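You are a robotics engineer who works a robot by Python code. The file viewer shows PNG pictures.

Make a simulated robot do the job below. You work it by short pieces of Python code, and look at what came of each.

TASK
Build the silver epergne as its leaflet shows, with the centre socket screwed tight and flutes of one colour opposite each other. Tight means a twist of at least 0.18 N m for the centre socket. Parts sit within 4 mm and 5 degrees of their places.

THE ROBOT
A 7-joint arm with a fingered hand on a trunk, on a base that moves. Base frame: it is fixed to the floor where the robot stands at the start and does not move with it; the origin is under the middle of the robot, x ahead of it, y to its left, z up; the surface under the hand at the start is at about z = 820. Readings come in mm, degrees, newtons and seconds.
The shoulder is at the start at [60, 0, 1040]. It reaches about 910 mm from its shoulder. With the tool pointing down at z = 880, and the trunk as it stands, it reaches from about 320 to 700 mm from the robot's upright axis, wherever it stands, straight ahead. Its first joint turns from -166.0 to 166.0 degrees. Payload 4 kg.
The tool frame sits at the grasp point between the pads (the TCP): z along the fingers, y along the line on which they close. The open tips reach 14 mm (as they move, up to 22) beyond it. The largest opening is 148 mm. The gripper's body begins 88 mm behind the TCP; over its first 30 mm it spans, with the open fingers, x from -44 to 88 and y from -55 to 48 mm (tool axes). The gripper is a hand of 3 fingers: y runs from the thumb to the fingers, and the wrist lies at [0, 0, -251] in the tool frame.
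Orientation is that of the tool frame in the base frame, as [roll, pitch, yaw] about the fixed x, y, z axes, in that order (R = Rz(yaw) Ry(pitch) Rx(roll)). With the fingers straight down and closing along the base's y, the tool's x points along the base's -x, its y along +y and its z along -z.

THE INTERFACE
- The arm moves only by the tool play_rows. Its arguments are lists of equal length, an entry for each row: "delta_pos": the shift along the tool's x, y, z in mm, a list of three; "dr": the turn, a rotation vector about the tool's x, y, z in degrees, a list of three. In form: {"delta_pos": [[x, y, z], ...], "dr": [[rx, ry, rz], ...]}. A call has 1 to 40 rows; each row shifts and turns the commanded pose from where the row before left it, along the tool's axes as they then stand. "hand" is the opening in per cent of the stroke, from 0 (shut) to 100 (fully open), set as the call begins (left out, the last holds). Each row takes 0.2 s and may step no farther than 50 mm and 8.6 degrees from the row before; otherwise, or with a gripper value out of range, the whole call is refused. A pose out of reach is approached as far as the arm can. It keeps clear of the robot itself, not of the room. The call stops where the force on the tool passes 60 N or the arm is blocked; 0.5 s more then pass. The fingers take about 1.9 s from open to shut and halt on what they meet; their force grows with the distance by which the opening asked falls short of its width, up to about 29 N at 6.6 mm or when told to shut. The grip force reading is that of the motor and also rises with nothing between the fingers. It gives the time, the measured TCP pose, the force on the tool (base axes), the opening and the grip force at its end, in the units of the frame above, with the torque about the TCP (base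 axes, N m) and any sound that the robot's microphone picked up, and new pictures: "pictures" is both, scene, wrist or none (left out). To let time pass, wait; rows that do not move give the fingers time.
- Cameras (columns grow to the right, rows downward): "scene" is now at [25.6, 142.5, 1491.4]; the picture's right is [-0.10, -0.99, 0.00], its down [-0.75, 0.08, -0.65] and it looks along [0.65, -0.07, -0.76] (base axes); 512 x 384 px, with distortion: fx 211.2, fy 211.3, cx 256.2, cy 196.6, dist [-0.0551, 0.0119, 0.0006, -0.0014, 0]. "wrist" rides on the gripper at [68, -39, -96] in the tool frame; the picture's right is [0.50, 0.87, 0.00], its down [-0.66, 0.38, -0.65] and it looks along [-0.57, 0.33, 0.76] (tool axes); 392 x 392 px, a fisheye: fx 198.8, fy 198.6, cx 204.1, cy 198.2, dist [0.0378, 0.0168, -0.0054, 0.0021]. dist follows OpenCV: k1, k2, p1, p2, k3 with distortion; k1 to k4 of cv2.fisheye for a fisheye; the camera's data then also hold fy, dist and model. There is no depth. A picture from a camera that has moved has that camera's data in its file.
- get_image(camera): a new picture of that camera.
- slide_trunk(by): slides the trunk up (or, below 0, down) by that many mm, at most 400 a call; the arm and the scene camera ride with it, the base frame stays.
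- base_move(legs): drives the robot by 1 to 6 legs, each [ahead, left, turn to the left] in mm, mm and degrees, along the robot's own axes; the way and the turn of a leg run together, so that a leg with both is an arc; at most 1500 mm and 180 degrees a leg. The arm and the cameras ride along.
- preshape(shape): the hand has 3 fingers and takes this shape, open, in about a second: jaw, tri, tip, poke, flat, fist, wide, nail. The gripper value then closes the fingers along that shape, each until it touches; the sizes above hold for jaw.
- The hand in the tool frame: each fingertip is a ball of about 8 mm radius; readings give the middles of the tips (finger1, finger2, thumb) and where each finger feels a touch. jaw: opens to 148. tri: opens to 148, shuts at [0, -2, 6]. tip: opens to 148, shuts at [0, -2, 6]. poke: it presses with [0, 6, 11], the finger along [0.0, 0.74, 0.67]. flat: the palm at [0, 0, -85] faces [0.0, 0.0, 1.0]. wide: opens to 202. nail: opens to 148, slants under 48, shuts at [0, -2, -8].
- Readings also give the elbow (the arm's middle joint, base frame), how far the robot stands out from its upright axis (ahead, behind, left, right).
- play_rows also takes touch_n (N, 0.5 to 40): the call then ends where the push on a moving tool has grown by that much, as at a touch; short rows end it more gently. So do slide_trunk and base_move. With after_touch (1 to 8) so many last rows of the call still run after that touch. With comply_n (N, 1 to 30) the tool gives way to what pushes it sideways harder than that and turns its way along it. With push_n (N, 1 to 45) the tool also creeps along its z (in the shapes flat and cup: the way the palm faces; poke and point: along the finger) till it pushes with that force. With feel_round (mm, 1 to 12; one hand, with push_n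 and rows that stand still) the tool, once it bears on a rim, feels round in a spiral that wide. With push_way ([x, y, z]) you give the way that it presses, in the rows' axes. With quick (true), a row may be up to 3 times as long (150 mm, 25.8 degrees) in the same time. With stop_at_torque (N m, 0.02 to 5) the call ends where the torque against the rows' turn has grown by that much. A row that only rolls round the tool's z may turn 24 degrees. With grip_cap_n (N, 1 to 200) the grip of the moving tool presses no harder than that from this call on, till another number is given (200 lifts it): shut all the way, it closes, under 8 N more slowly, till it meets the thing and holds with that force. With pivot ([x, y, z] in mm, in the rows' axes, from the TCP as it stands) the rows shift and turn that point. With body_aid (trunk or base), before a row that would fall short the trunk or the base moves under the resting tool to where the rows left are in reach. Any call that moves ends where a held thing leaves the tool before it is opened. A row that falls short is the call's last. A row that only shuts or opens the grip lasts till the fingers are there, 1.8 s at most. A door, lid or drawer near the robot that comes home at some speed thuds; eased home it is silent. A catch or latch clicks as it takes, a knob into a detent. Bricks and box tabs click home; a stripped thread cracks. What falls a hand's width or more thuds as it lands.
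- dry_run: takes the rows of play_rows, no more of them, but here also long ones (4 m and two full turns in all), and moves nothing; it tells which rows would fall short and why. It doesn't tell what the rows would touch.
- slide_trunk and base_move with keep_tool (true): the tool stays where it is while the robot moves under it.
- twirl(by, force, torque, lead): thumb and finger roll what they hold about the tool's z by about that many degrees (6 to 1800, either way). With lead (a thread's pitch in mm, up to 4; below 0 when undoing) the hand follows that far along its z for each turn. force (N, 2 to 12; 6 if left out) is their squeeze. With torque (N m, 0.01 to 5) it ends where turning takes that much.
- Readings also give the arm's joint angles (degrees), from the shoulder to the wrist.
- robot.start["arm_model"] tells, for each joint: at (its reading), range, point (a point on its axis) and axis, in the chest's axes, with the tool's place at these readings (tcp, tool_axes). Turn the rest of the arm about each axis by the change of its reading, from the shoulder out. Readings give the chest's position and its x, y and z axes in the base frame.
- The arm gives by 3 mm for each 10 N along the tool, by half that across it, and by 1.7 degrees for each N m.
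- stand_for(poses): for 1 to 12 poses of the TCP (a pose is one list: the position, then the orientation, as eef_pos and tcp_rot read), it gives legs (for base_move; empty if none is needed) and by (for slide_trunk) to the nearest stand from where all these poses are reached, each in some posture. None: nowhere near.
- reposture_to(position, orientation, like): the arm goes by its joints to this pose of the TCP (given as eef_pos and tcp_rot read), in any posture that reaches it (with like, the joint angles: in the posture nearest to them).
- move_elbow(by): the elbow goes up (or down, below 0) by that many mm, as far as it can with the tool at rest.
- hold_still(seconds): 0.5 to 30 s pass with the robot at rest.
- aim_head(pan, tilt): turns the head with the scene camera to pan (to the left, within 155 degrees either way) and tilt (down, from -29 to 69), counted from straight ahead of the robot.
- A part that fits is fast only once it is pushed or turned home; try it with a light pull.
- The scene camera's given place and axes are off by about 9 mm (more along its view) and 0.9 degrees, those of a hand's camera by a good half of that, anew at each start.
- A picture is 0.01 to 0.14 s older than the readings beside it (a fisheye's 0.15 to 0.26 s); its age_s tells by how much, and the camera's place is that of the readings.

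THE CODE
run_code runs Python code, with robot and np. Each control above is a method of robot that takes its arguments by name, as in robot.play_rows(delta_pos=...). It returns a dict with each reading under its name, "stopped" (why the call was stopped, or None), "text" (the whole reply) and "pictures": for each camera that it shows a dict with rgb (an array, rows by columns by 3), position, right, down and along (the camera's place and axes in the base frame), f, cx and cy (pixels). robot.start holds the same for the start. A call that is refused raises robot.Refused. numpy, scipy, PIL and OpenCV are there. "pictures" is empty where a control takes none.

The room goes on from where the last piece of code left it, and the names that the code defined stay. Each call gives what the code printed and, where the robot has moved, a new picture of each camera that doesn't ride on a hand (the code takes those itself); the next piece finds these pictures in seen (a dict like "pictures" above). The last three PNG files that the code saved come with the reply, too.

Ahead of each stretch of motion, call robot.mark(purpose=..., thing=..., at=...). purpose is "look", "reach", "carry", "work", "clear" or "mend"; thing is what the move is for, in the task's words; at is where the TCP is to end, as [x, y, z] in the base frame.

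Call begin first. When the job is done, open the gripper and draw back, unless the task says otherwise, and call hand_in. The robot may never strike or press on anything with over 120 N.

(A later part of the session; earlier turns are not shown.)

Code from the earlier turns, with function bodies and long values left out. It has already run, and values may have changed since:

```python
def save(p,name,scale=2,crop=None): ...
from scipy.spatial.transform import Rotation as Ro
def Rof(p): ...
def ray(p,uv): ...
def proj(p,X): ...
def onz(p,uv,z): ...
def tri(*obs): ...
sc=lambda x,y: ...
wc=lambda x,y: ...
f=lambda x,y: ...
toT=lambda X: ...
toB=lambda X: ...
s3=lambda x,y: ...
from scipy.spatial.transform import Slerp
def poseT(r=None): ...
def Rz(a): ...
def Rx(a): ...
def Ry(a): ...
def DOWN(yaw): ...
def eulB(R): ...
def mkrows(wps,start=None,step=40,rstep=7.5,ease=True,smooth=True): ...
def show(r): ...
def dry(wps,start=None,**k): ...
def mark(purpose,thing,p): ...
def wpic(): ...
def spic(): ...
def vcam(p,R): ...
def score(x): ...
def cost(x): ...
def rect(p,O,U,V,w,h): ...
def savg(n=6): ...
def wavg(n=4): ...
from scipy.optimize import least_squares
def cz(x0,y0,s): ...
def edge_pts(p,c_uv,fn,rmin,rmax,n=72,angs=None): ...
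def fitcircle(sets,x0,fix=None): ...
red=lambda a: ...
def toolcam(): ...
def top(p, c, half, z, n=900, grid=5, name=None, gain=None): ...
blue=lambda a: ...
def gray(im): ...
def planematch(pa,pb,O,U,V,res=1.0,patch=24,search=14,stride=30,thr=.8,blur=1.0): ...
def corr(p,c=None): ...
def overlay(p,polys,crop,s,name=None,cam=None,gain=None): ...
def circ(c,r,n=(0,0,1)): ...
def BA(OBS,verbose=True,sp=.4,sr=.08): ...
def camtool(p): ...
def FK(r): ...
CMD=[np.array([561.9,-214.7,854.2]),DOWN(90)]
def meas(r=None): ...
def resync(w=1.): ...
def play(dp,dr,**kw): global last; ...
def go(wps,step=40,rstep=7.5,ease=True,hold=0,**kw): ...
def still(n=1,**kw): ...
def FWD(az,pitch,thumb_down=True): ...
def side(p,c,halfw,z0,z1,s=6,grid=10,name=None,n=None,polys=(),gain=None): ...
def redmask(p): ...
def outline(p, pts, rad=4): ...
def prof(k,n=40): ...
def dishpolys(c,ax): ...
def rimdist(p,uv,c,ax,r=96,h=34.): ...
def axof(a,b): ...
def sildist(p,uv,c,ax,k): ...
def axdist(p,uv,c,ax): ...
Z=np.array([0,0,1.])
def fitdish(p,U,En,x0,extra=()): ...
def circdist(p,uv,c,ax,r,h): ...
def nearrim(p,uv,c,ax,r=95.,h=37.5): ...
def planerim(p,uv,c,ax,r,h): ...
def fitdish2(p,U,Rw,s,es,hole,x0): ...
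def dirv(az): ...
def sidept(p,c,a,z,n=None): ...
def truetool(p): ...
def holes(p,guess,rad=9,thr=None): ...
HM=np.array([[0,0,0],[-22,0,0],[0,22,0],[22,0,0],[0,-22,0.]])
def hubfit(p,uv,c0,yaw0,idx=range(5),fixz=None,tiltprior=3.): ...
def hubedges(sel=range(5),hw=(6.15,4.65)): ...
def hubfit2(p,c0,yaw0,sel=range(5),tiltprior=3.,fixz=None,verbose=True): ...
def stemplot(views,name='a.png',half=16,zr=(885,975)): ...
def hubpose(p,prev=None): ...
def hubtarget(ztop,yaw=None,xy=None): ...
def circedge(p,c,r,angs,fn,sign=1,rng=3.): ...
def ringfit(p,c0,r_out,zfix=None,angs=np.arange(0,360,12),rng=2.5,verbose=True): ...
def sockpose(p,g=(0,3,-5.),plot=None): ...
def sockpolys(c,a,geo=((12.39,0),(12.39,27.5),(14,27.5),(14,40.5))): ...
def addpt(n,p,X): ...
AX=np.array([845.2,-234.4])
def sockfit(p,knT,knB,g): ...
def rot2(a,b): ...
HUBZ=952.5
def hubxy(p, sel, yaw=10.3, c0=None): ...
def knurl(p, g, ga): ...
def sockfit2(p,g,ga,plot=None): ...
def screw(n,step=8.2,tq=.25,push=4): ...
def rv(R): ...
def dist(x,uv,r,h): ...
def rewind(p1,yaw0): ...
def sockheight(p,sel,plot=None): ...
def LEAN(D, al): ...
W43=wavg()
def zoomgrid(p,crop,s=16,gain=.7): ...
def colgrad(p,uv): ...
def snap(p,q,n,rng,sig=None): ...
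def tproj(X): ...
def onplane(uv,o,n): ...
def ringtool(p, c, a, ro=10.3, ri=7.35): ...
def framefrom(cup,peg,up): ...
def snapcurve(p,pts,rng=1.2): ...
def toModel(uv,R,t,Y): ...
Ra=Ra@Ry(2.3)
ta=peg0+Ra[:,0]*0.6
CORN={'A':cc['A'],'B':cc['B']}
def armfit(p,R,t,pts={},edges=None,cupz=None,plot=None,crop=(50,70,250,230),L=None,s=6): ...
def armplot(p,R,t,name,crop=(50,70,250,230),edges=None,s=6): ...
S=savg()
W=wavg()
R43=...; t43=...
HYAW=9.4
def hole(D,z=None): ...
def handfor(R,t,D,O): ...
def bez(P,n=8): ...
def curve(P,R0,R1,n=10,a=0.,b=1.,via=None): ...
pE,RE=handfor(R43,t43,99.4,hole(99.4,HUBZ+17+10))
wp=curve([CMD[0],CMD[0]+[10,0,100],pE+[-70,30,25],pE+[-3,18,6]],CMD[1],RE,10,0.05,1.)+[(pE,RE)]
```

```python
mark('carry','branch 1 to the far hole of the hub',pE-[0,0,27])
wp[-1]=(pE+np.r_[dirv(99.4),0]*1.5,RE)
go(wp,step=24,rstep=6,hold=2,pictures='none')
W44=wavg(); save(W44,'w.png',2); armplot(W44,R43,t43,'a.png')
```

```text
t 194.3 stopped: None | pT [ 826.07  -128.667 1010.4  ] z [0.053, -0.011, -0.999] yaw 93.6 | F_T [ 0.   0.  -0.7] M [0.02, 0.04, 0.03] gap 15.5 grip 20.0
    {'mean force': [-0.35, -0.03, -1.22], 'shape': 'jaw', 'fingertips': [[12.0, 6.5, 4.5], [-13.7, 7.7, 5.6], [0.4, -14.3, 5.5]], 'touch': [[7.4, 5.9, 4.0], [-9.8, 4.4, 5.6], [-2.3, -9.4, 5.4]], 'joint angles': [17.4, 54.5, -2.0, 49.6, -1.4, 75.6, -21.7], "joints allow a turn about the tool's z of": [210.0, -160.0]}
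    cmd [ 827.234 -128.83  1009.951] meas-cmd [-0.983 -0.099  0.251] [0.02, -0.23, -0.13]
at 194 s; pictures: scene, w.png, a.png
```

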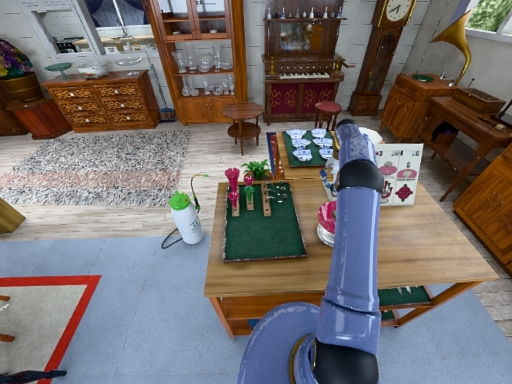

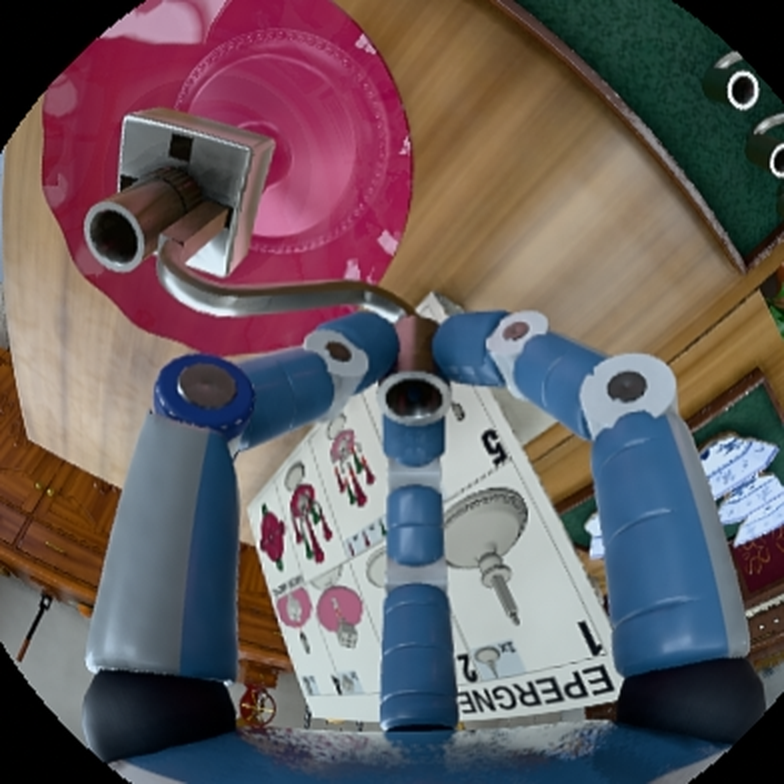

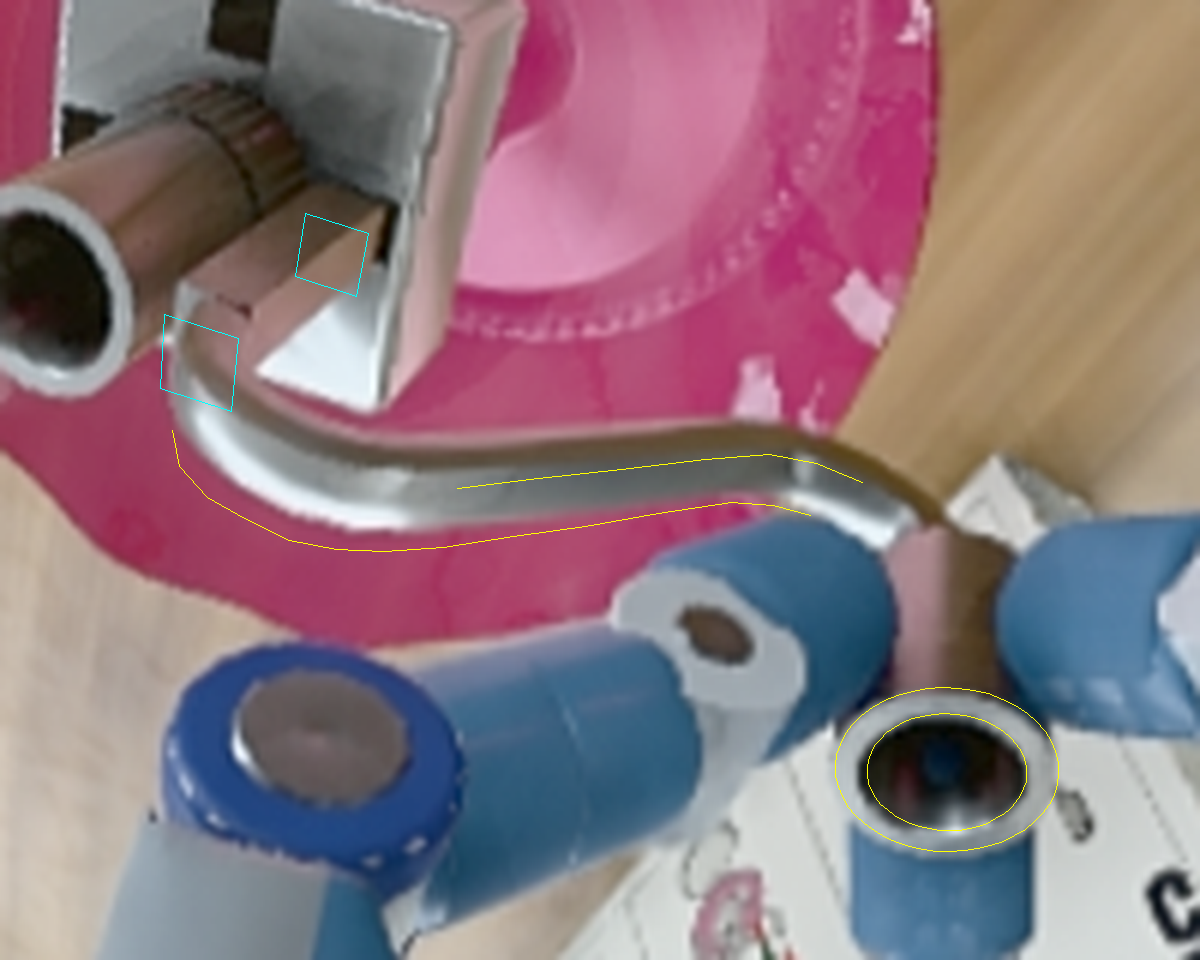

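```python
def hubpolys(c,yaw,R=None):
    R=Rz(yaw) if R is None else R; c=np.r_[c[:2],HUBZ if len(c)<3 else c[2]]
    sq=lambda h:np.array([[h,h,0],[-h,h,0],[-h,-h,0],[h,-h,0],[h,h,0]])
    return [(c+(HM[i]+sq(4.65))@R.T,'lime') for i in range(1,5)]+[(c+sq(28.5)@R.T,'lime'),(circ(c+[0,0,40],12.5,Z),'lime'),(circ(c+[0,0,40],9.5,Z),'lime')]
overlay(W44,hubpolys(AX,HYAW),(35,45,145,155),10,'a.png',gain=.7)
overlay(W44,[],(70,85,130,145),16,'b.png',gain=.6)
```

```text
at 194 s; pictures: a.png, b.png
```

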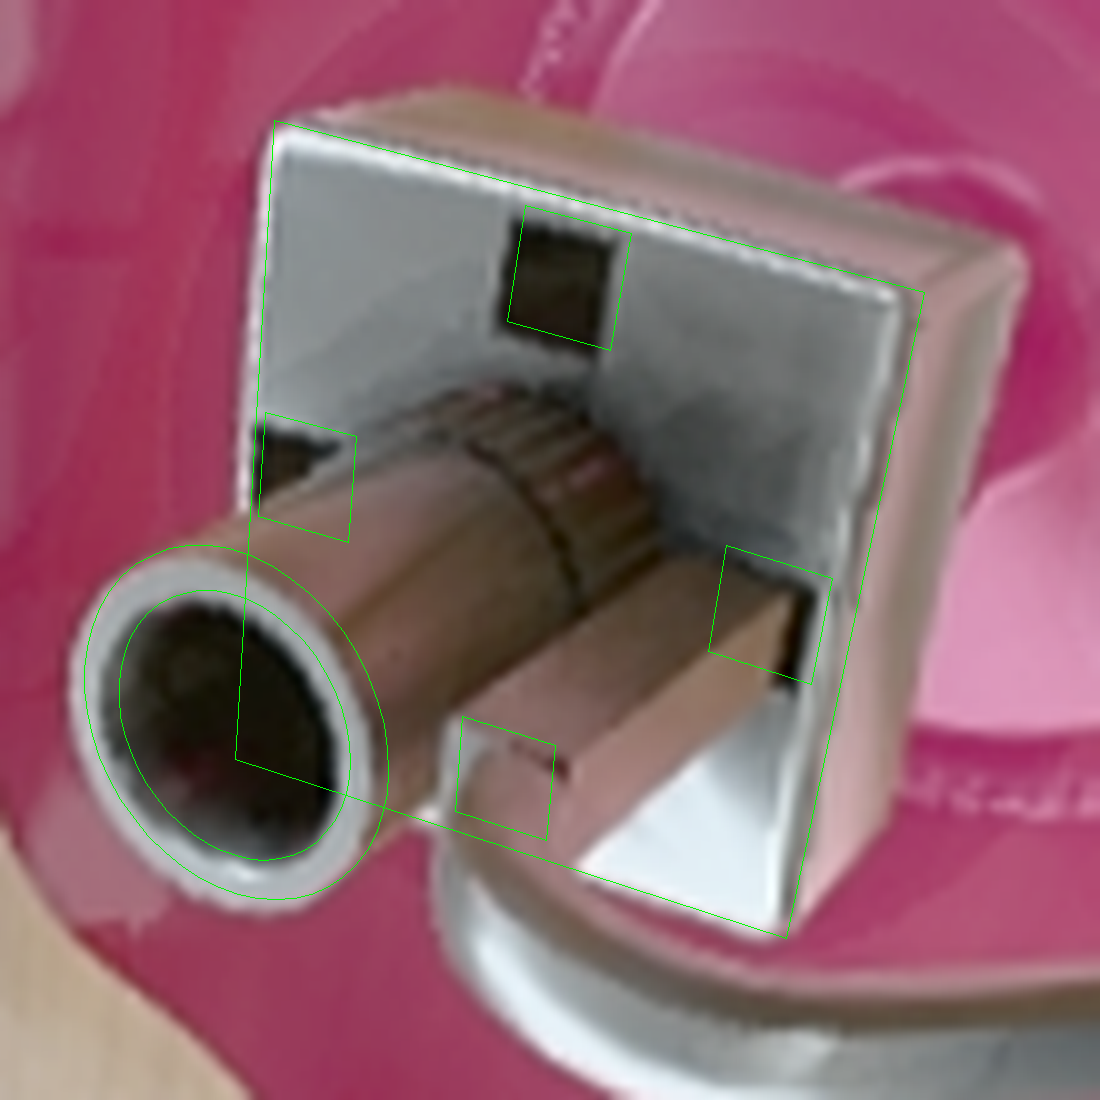

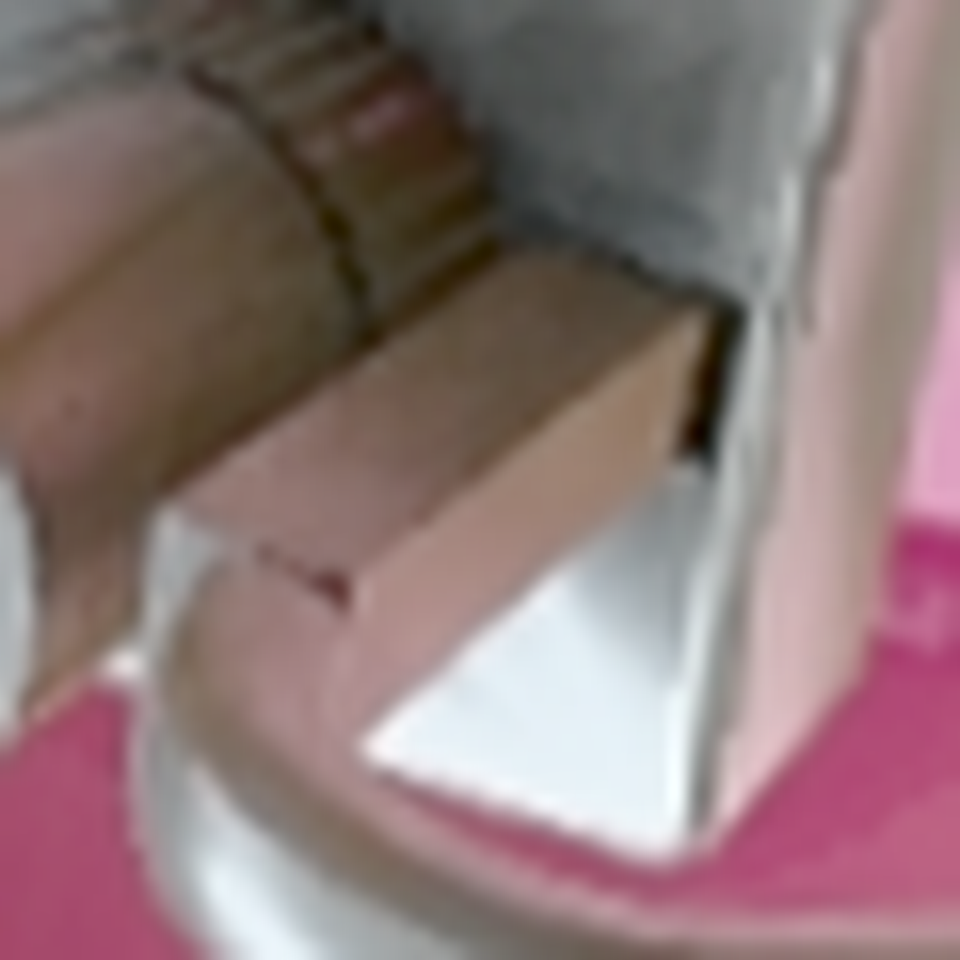

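```python
c=cz(70,85,16)
R44,t44=armfit(W44,R43,t43,pts={'A':c(163,500),'B':c(352,578),'a':c(520,246),'b':c(707,305),'d':c(680,452)},plot='a.png')
print(Ro.from_matrix(R44@R43.T).as_rotvec(degrees=True))
# hub pose from hand-picked corners + socket ring
def hubpts(p,obs,ring=True,x0=None,fixz=True):
    # obs: list of (model xyz, uv)
    C=corr(p); x=np.array([*AX,HUBZ,HYAW]) if x0 is None else np.array(x0,float)
    M=np.array([o[0] for o in obs],float); U=np.array([o[1] for o in obs],float)
    def fun(x): return np.r_[(proj(C,toB(x[:3]+M@Rz(x[3]).T)).reshape(-1,2)-U).ravel()/.3,(x[2]-HUBZ)/1.,(x[3]-HYAW)/1.]
    o=least_squares(fun,x,loss='soft_l1'); print('hub',np.round(o.x,2),np.round(o.fun[:-2]*.3,1)); return o.x
c=cz(35,45,10); h=4.65
xh=hubpts(W44,[(HM[1]+[-h,-h,0],c(512,217)),(HM[1]+[-h,h,0],c(619,243)),(HM[1]+[h,h,0],c(598,358)),(HM[1]+[h,-h,0],c(496,331)),(HM[2]+[-h,h,0],c(818,590)),(HM[2]+[h,h,0],c(797,692)),(HM[4]+[-h,-h,0],c(252,422)),(HM[4]+[-h,h,0],c(343,445))])
print(ringfit(W44,[*AX,992.5],12.5))
def report(p,R,t,xh,D):
    P,Rt=truetool(p); Rw=Rt@R; O=P+Rt@t; Dd=D-HYAW+xh[3]; H=np.r_[xh[:2]+22*dirv(Dd),xh[2]]
    tip=O+Rw@[0,0,-17]; e=Rz(Dd).T@(tip-H); rot=Ro.from_matrix(Rz(Dd).T@Rw).as_rotvec(degrees=True)
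    print('tip - hole (out, side, up)',e,' turn (roll,pitch,yaw)',rot); return tip,H,Rw,Dd
tip,H,Rw,Dd=report(W44,R44,t44,xh,99.4)
```

```text
cup [-0.686  0.429 -8.496] peg [ -3.557 -82.308  33.126] pts res [[-0.3, -0.1], [-0.0, 0.1], [1.6, 0.0], [0.2, 0.3], [-0.5, 1.5]] rms 1.11
[-1.422  0.717  2.184]
hub [ 846.28 -235.16  952.81    9.22] [ 0.1 -0.2 -0.1  0.  -0.1  0.2 -0.2  0.   0.  -0.2  0.   0.1  0.2 -0.1  0.2  0.1]
ring [846.27, -235.26, 992.92, 12.5] 0.1
[ 846.267 -235.262  992.916   12.5  ]
tip - hole (out, side, up) [1.828 3.601 9.609]  turn (roll,pitch,yaw) [ 0.347 -1.557 -2.167]
at 194 s; pictures: a.png
```

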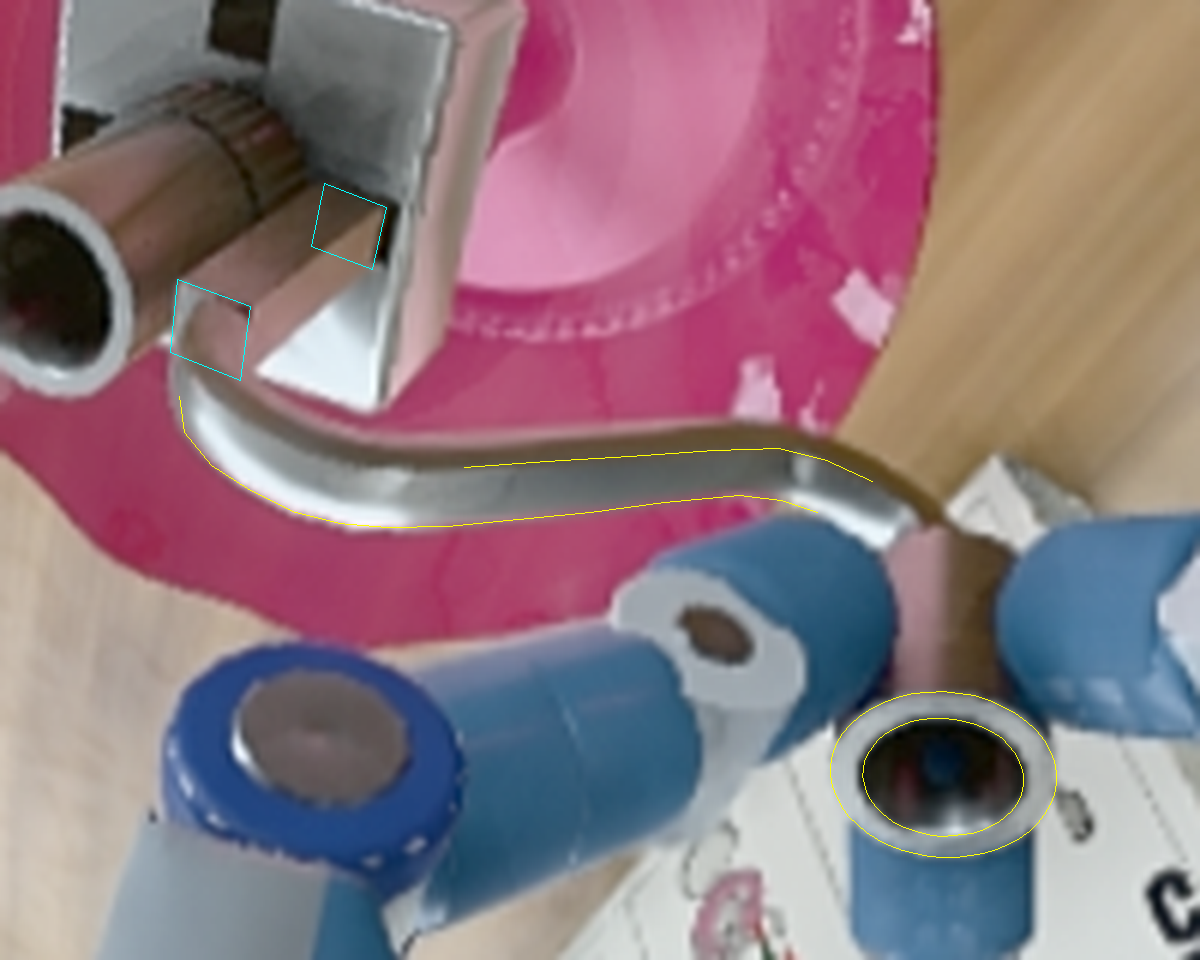

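```python
def corrpose(tip,H,Rw,Dd,up,k=1.):
    dR=Ro.from_rotvec(k*Ro.from_matrix(Rz(Dd)@Rw.T).as_rotvec()).as_matrix()
    return H+[0,0,up]+dR@(CMD[0]-tip), dR@CMD[1]
p1,R1=corrpose(tip,H,Rw,Dd,2.5)
print(p1-CMD[0])
go([(p1,R1)],step=4,rstep=2,hold=3,pictures='none')
W45=wavg(); armplot(W45,R44,t44,'a.png'); overlay(W45,hubpolys(xh[:3],xh[3]),(35,45,145,155),10,'c.png',gain=.7); overlay(W45,[],(70,85,130,145),16,'b.png',gain=.6)
```

```text
[ 0.201 -0.539 -9.413]
t 196.2 stopped: None | pT [ 827.787 -129.856 1001.6  ] z [0.056, -0.033, -0.998] yaw 95.9 | F_T [ 0.185  0.571 -1.7  ] M [0.0, 0.01, -0.02] gap 15.6 grip 19.9
    {'mean force': [-0.63, 0.17, -0.28], 'shape': 'jaw', 'fingertips': [[12.4, 6.8, 4.4], [-13.7, 7.7, 5.6], [-0.3, -14.4, 4.0]], 'touch': [[6.9, 6.8, 4.8], [-9.9, 5.3, 5.5], [-2.3, -9.3, 4.3]], 'joint angles': [17.3, 56.2, -1.9, 47.8, -2.1, 76.8, -23.7], "joints allow a turn about the tool's z of": [210.0, -160.0]}
    cmd [ 827.434 -129.368 1000.538] meas-cmd [ 0.117 -0.298  1.213] [0.12, 0.2, 0.02]
at 196 s; pictures: scene, a.png, c.png, b.png
```

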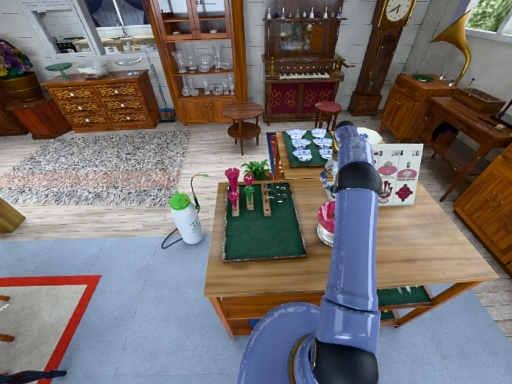

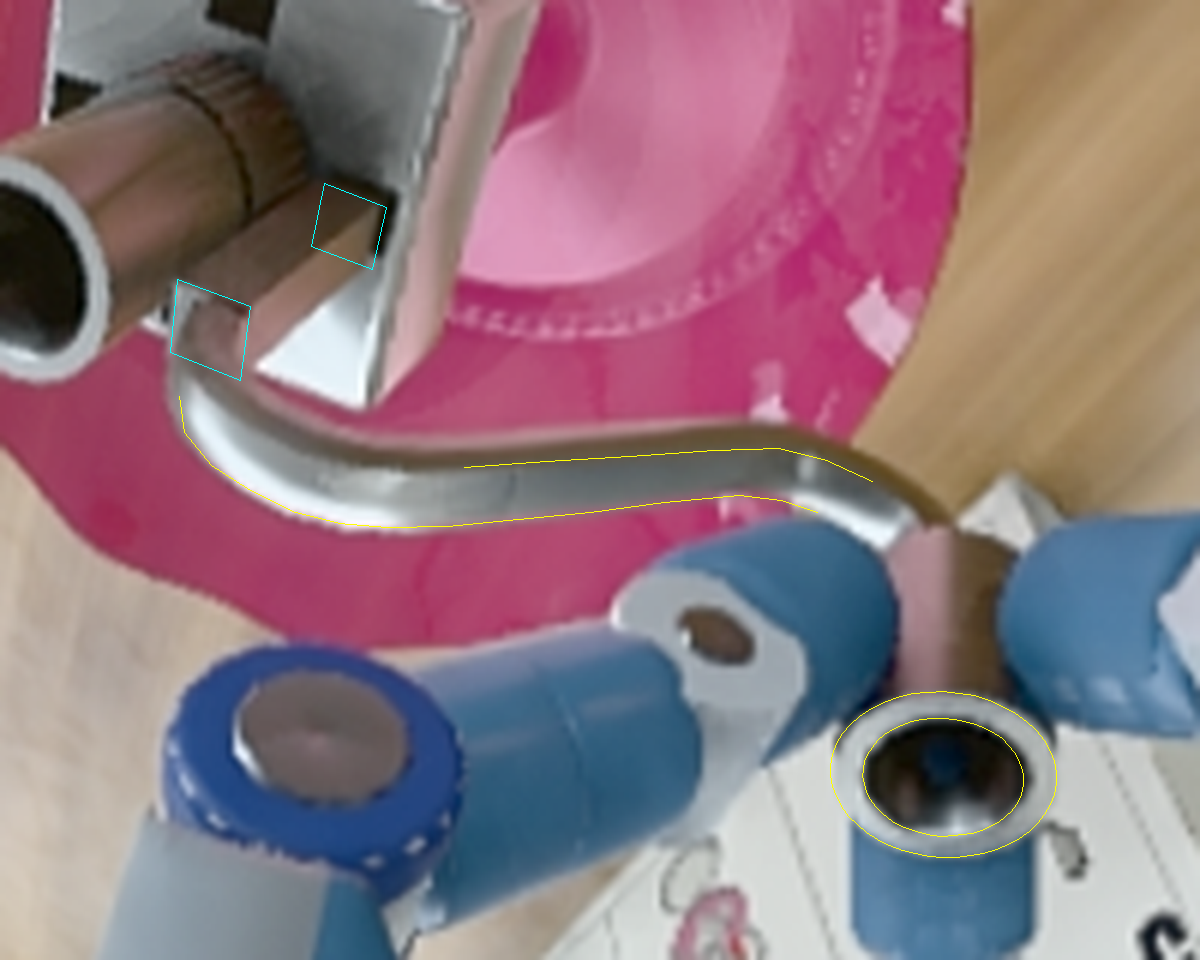

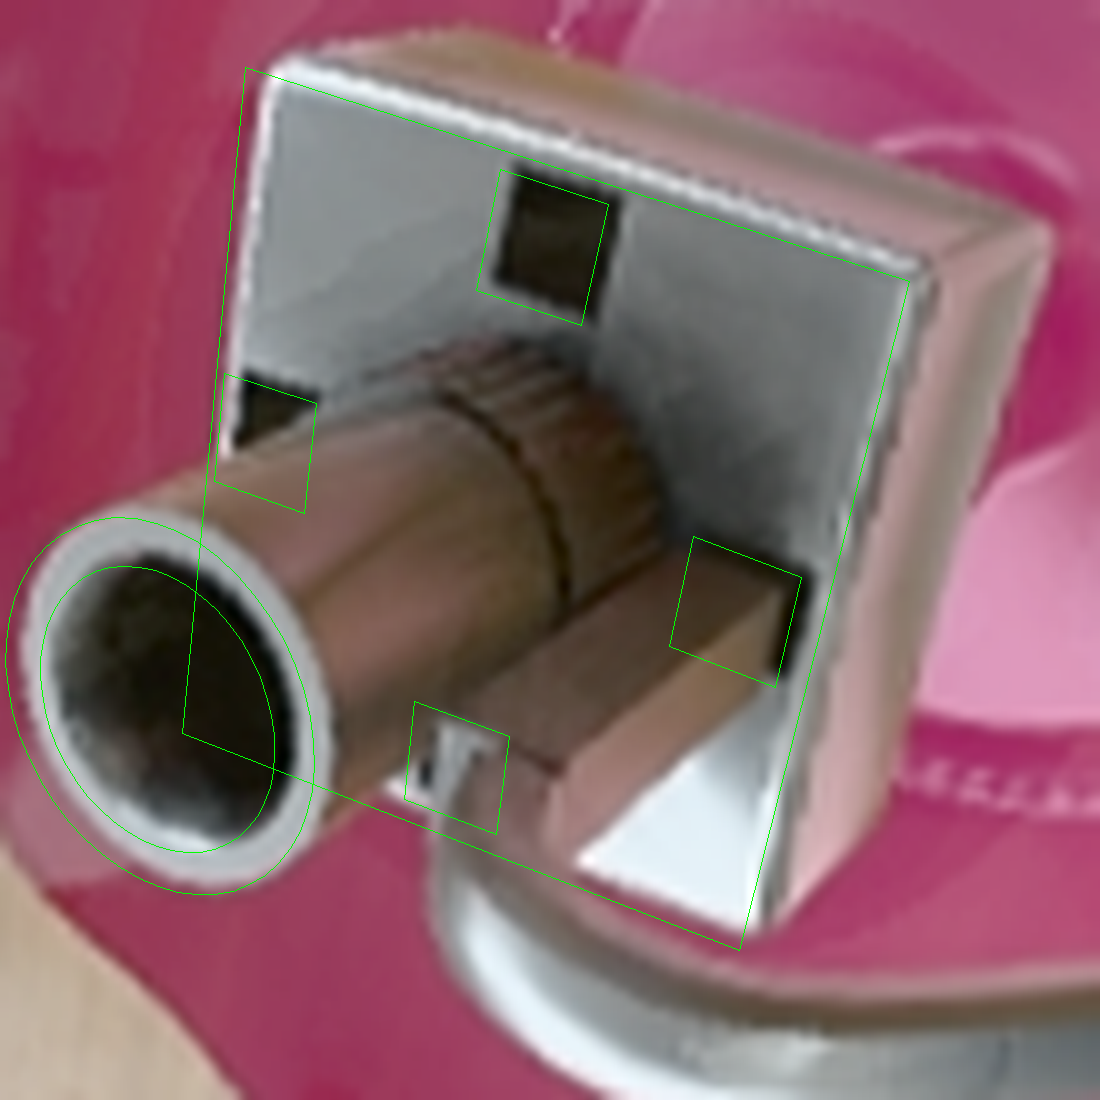

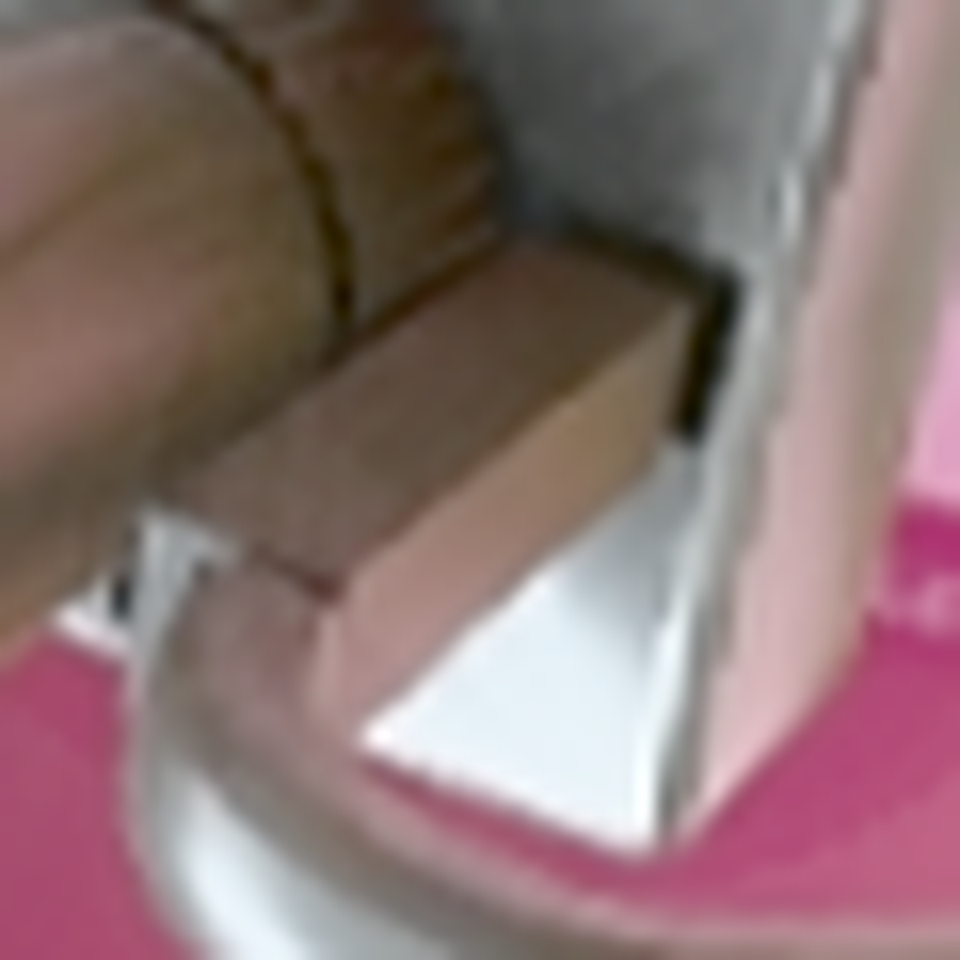

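```python
c=cz(70,85,16)
R45,t45=armfit(W45,R44,t44,pts={'A':c(146,505),'B':c(340,582),'a':c(505,243),'b':c(697,300),'d':c(672,442)},plot='a.png')
print(Ro.from_matrix(R45@R44.T).as_rotvec(degrees=True))
c=cz(35,45,10)
xh=hubpts(W45,[(HM[1]+[-h,-h,0],c(515,160)),(HM[1]+[-h,h,0],c(624,197)),(HM[1]+[h,h,0],c(597,320)),(HM[1]+[h,-h,0],c(492,284)),(HM[2]+[-h,h,0],c(815,572)),(HM[2]+[h,h,0],c(787,680)),(HM[4]+[-h,-h,0],c(242,368)),(HM[4]+[-h,h,0],c(323,393)),(HM[2]+[-h,-h,0],c(707,535))])
print(ringfit(W45,[*AX,992.5],12.5))
tip,H,Rw,Dd=report(W45,R45,t45,xh,99.4)
```

```text
cup [-0.503  0.623 -8.568] peg [ -3.327 -82.527  32.225] pts res [[-0.1, -0.2], [0.1, -0.0], [1.6, 0.0], [0.1, 0.5], [-0.8, 2.0]] rms 1.26
[ 0.575  0.071 -0.003]
hub [ 845.48 -234.52  952.32    9.05] [ 0.1  0.2  0.   0.  -0.1 -0.1 -0.1 -0.   0.   0.   0.1  0.1 -0.5 -0.3  0.7  0.3 -0.  -0.4]
ring [845.64, -234.6, 991.96, 12.5] 0.1
[ 845.64  -234.598  991.961   12.5  ]
tip - hole (out, side, up) [-0.138 -0.535  3.646]  turn (roll,pitch,yaw) [0.544 0.409 0.445]
at 196 s; pictures: a.png
```

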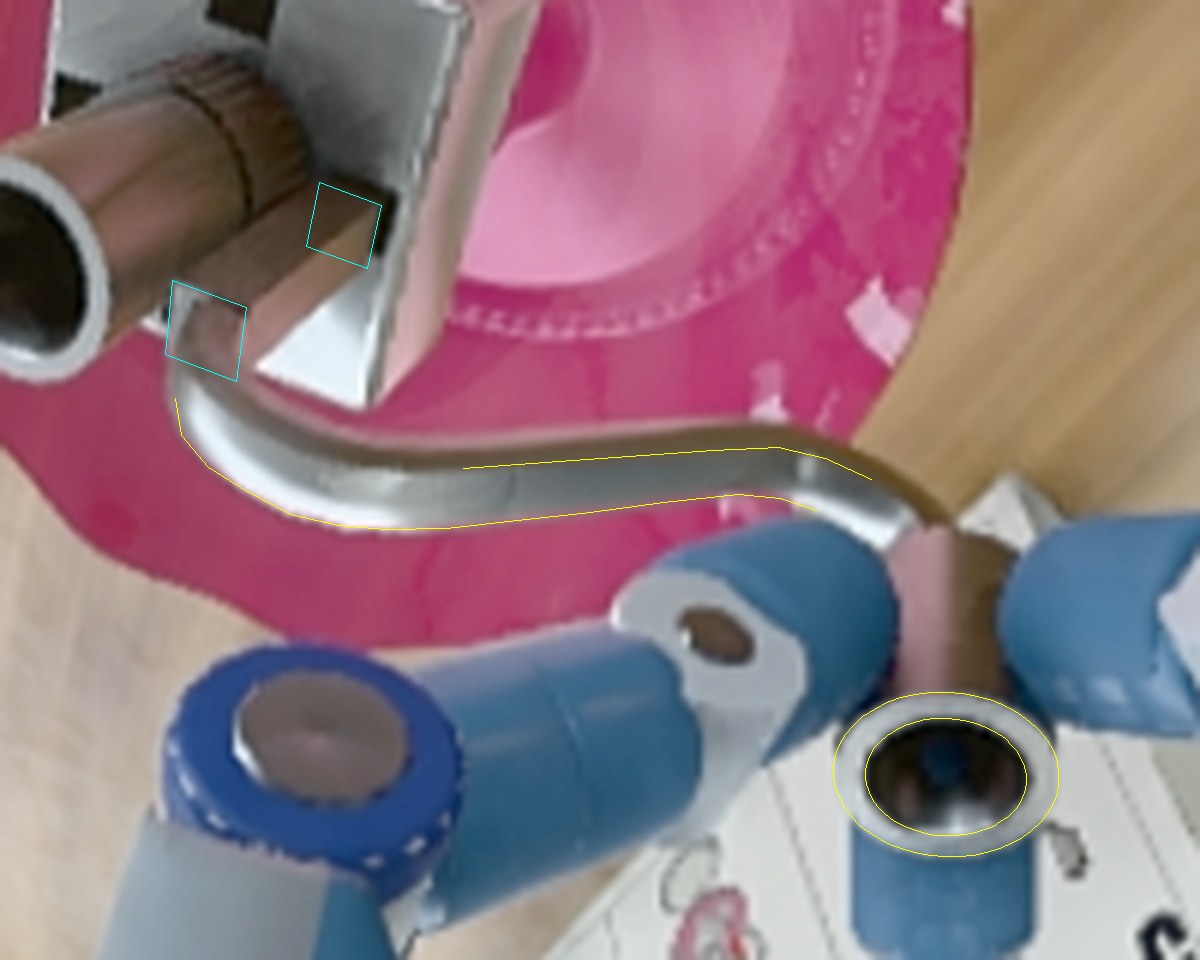

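```python
e=Rz(Dd)@np.array([.3,.6,0])
p0=CMD[0].copy()
go([(p0+e+[0,0,-1],None),(p0+e+[0,0,-9],None)],step=1.5,ease=False,hold=3,touch_n=2,pictures='none')
W46=wavg(); armplot(W46,R45,t45,'a.png'); overlay(W46,[],(70,85,130,145),16,'b.png',gain=.6)
```

```text
t 197.4 stopped: stopped in row 4: the force on the tool changed by as much as was asked; the commanded pose now lies on the row's line, as far along as the tool got | pT [ 826.922 -128.313  999.2  ] z [0.056, -0.033, -0.998] yaw 95.9 | F_T [-0.383  0.44  -1.4  ] M [-0.01, 0.04, 0.0] gap 15.6 grip 20.3
    {'shape': 'jaw', 'fingertips': [[12.2, 8.0, 5.3], [-14.0, 7.9, 7.4], [-0.3, -14.4, 4.0]], 'touch': [[7.6, 6.1, 4.4], [-8.5, 6.5, 6.1], [-2.5, -8.9, 4.6]], 'joint angles': [17.2, 56.4, -1.9, 48.0, -2.2, 76.5, -23.6], "joints allow a turn about the tool's z of": [210.0, -160.0], 'stopped in row 4': "the force on the tool changed by as much as was asked; the commanded pose now lies on the row's line, as far along as the tool got"}
    cmd [ 826.794 -129.166  991.538] meas-cmd [0.019 0.316 7.38 ] [0.06, 0.17, 0.04]
    resynced
at 197 s; pictures: scene, a.png, b.png
```

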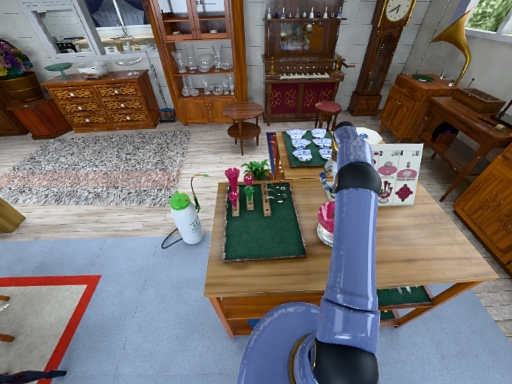

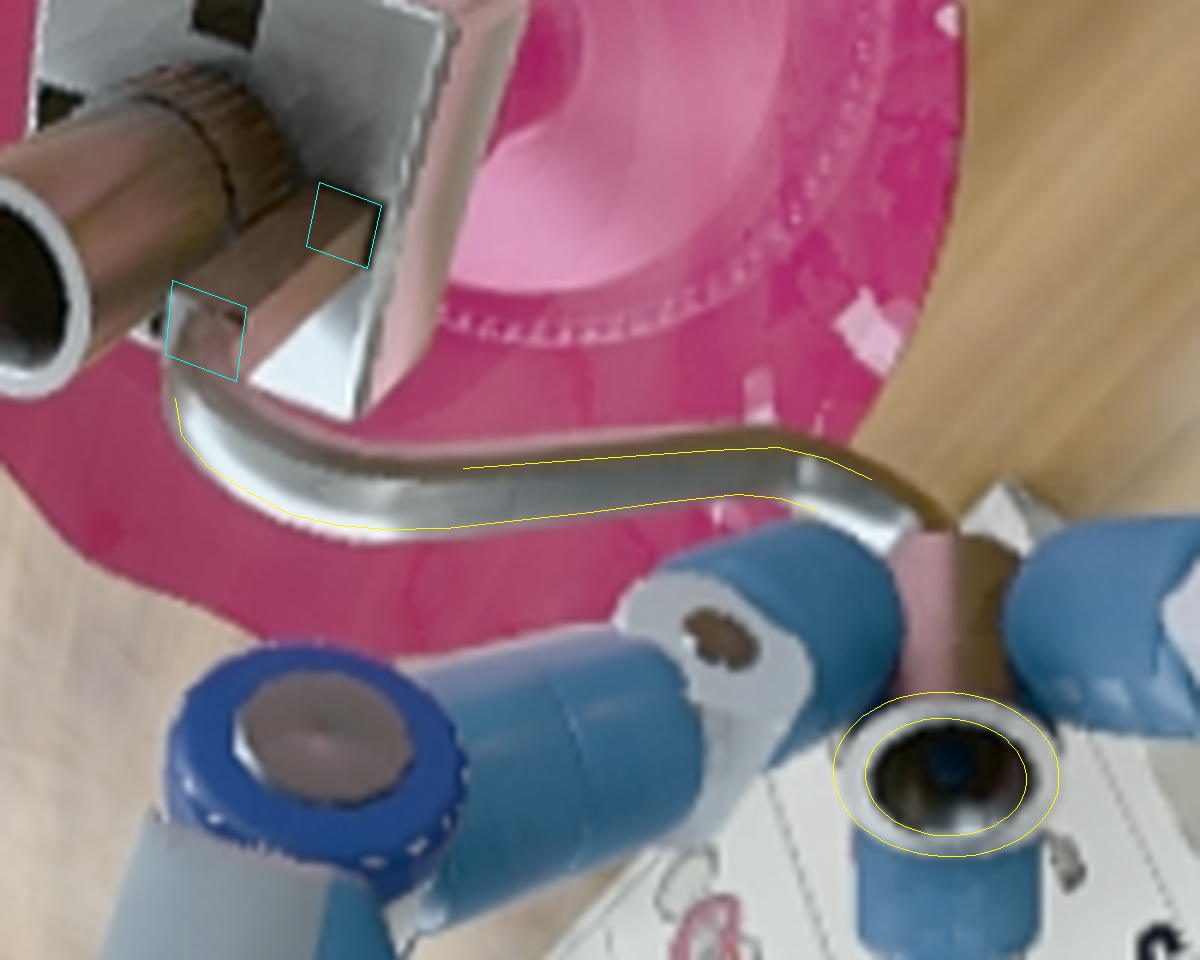

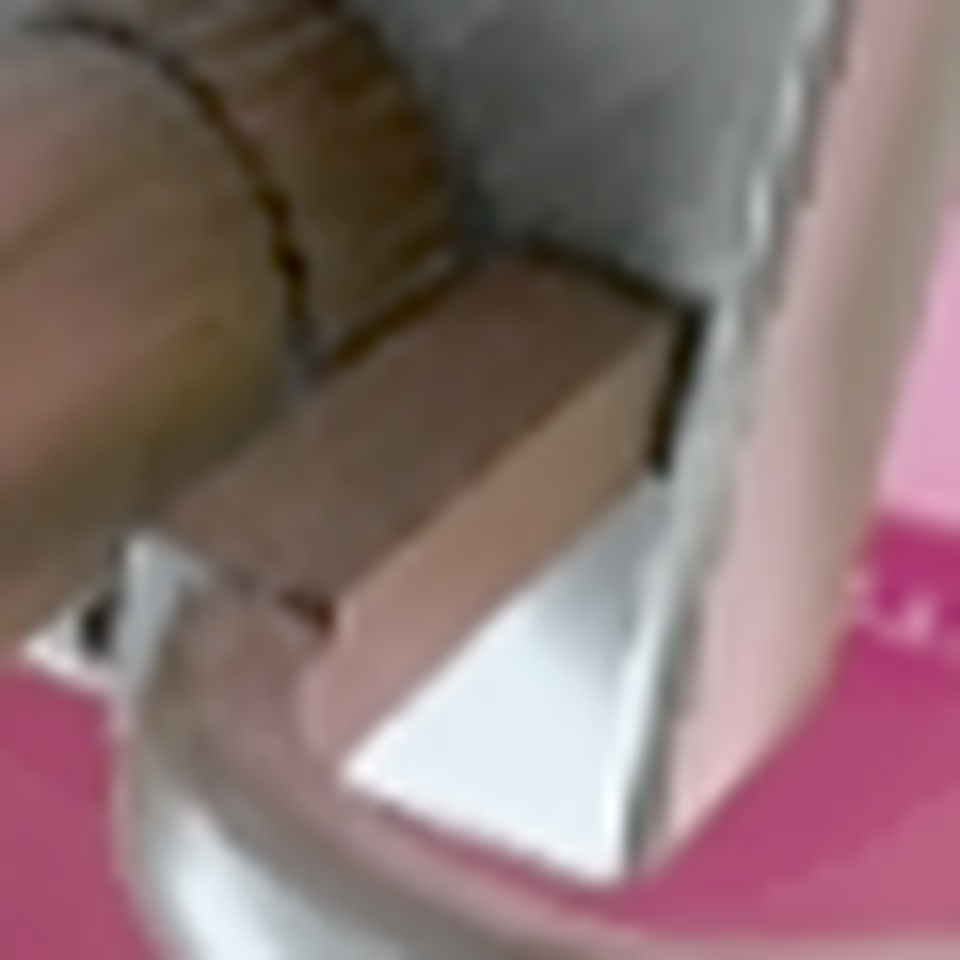

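```python
c=cz(70,85,16)
R46,t46=armfit(W46,R45,t45,pts={'A':c(130,535),'B':c(330,612),'a':c(482,262),'b':c(675,318),'d':c(648,468)})
print(Ro.from_matrix(R46@R45.T).as_rotvec(degrees=True))
overlay(W46,[],(35,45,145,155),10,'c.png',gain=.7)
xr=ringfit(W46,[*AX,992.5],12.5)
xh=np.array([xr[0],xr[1],xr[2]-40,9.2])
tip,H,Rw,Dd=report(W46,R46,t46,xh,99.4)
overlay(W46,hubpolys(xh[:3],xh[3]),(35,45,145,155),10,'c.png',gain=.7)
r=robot.hold_still(seconds=1.0); print(r['text'][:900])
```

```text
cup [-0.869  1.48  -8.132] peg [ -3.919 -82.524  30.855] pts res [[0.0, -0.3], [0.0, -0.2], [1.5, 0.0], [0.1, 0.4], [-0.6, 1.5]] rms 1.12
[ 1.227 -0.323 -0.001]
ring [845.32, -235.23, 992.49, 12.5] 0.05
tip - hole (out, side, up) [0.423 0.073 3.299]  turn (roll,pitch,yaw) [0.27  1.633 0.204]
time: 198.4
eef_pos: [826.0, 133.5, 999.3]
tcp_rot: [-177.8, 3.0, -156.0]
wrist_force: [0.0, -1.0, -1.1]
mean force: [-0.08, -0.32, -0.7]
moment: [0.03, 0.02, -0.04]
finger_gap: 15.2
gripper_force: 20.0
shape: jaw
fingertips: [[12.2, 8.0, 5.3], [-14.0, 7.9, 7.4], [-0.3, -14.4, 4.0]]
touch: [[8.2, 6.0, 4.8], [-9.0, 6.2, 5.9], [-1.2, -8.5, 5.7]]
joint angles: [17.2, 56.4, -1.9, 47.9, -2.2, 76.5, -23.6]
elbow: [807.4, -185.9, 1297.1]
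trunk travel left (down, up): [-573.0, 17.0]
robot x, y, heading: [828.0, -547.3, 108.2]
stands out: [701.0, 294.0, 328.0, 323.0]
chest position: [829.8, -543.6, 1137.8]
chest axes: [[-0.3106, 0.9505, -0.0002], [-0.9505, -0.3106, 0.0], [-0.0001, 0.0002, 1.0]]
head pan, tilt: [-3.1, 45.0]
at 198 s; pictures: scene, c.png
```

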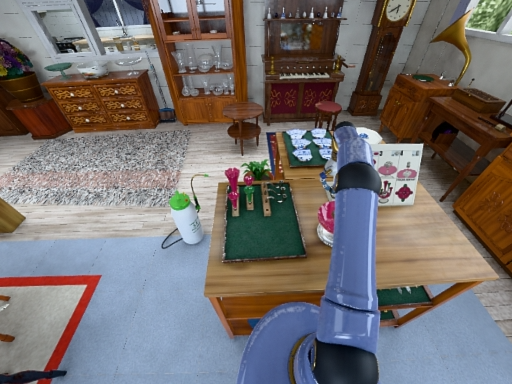

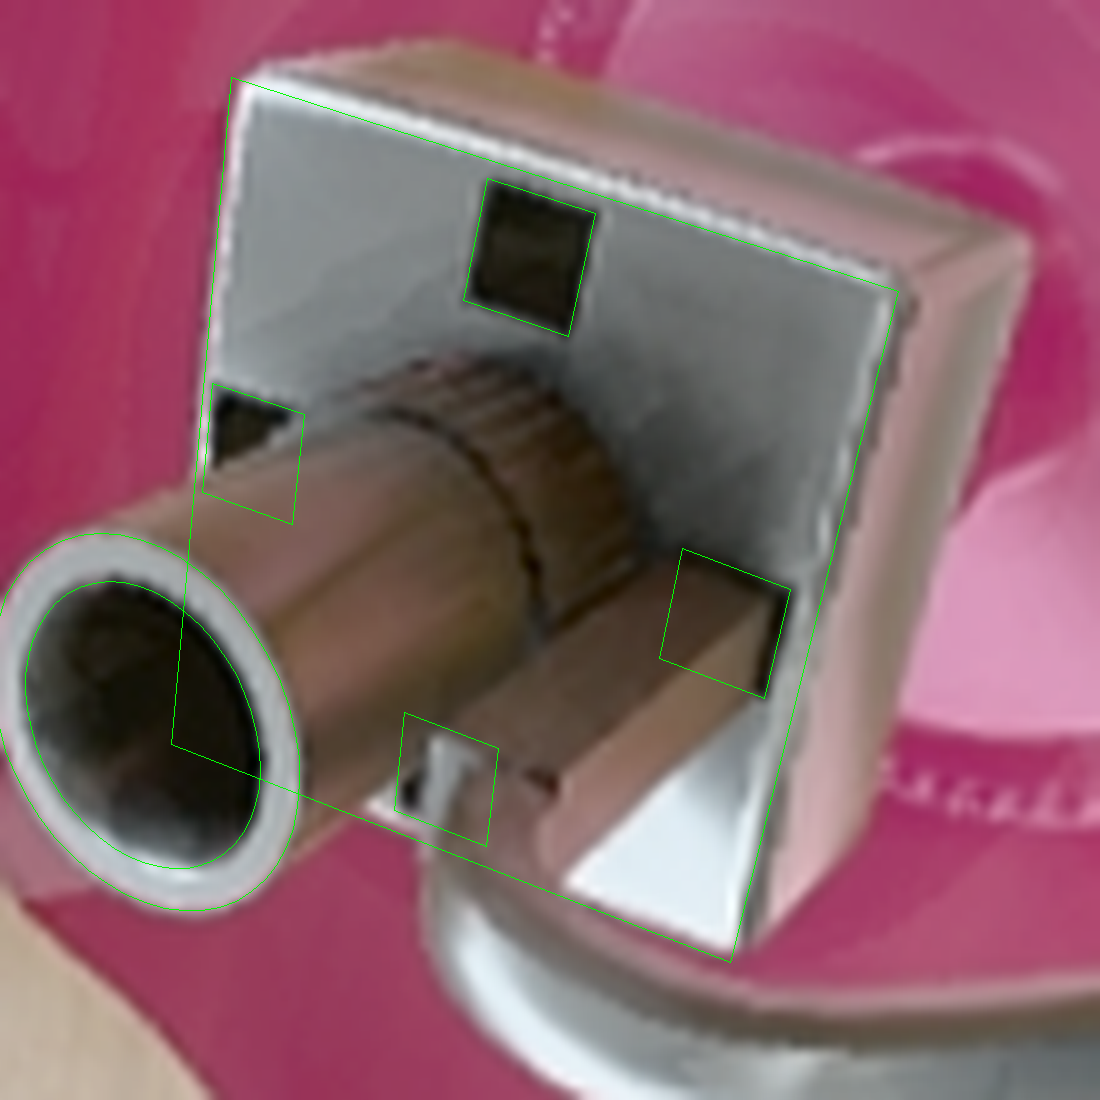

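```python
def onhub(p,uv,xh,D,dz=0):
    Dd=D-HYAW+xh[3]; H=np.r_[xh[:2]+22*dirv(Dd),xh[2]]
    return (toT(onz(corr(p),np.array(uv,float),xh[2]+dz))-H)@Rz(Dd)
c=cz(70,85,16)
print(onhub(W46,[c(482,262),c(675,318),c(648,468)],xh,99.4))
print('hole corners',onhub(W46,[c(535,240),c(712,305),c(668,478)],xh,99.4))
overlay(W46,[],(92,94,122,122),32,'b.png',gain=.5)
overlay(W45,[],(92,94,122,122),32,'a.png',gain=.5)
overlay(W43,[],(92,98,122,126),32,'c.png',gain=.6)
```

```text
[[-6.887  2.588  0.   ]
 [ 3.341  3.376  0.   ]
 [ 3.744 -4.43   0.   ]]
hole corners [[-4.447  4.584  0.   ]
 [ 4.976  4.66   0.   ]
 [ 4.859 -4.543  0.   ]]
at 198 s; pictures: b.png, a.png, c.png
```

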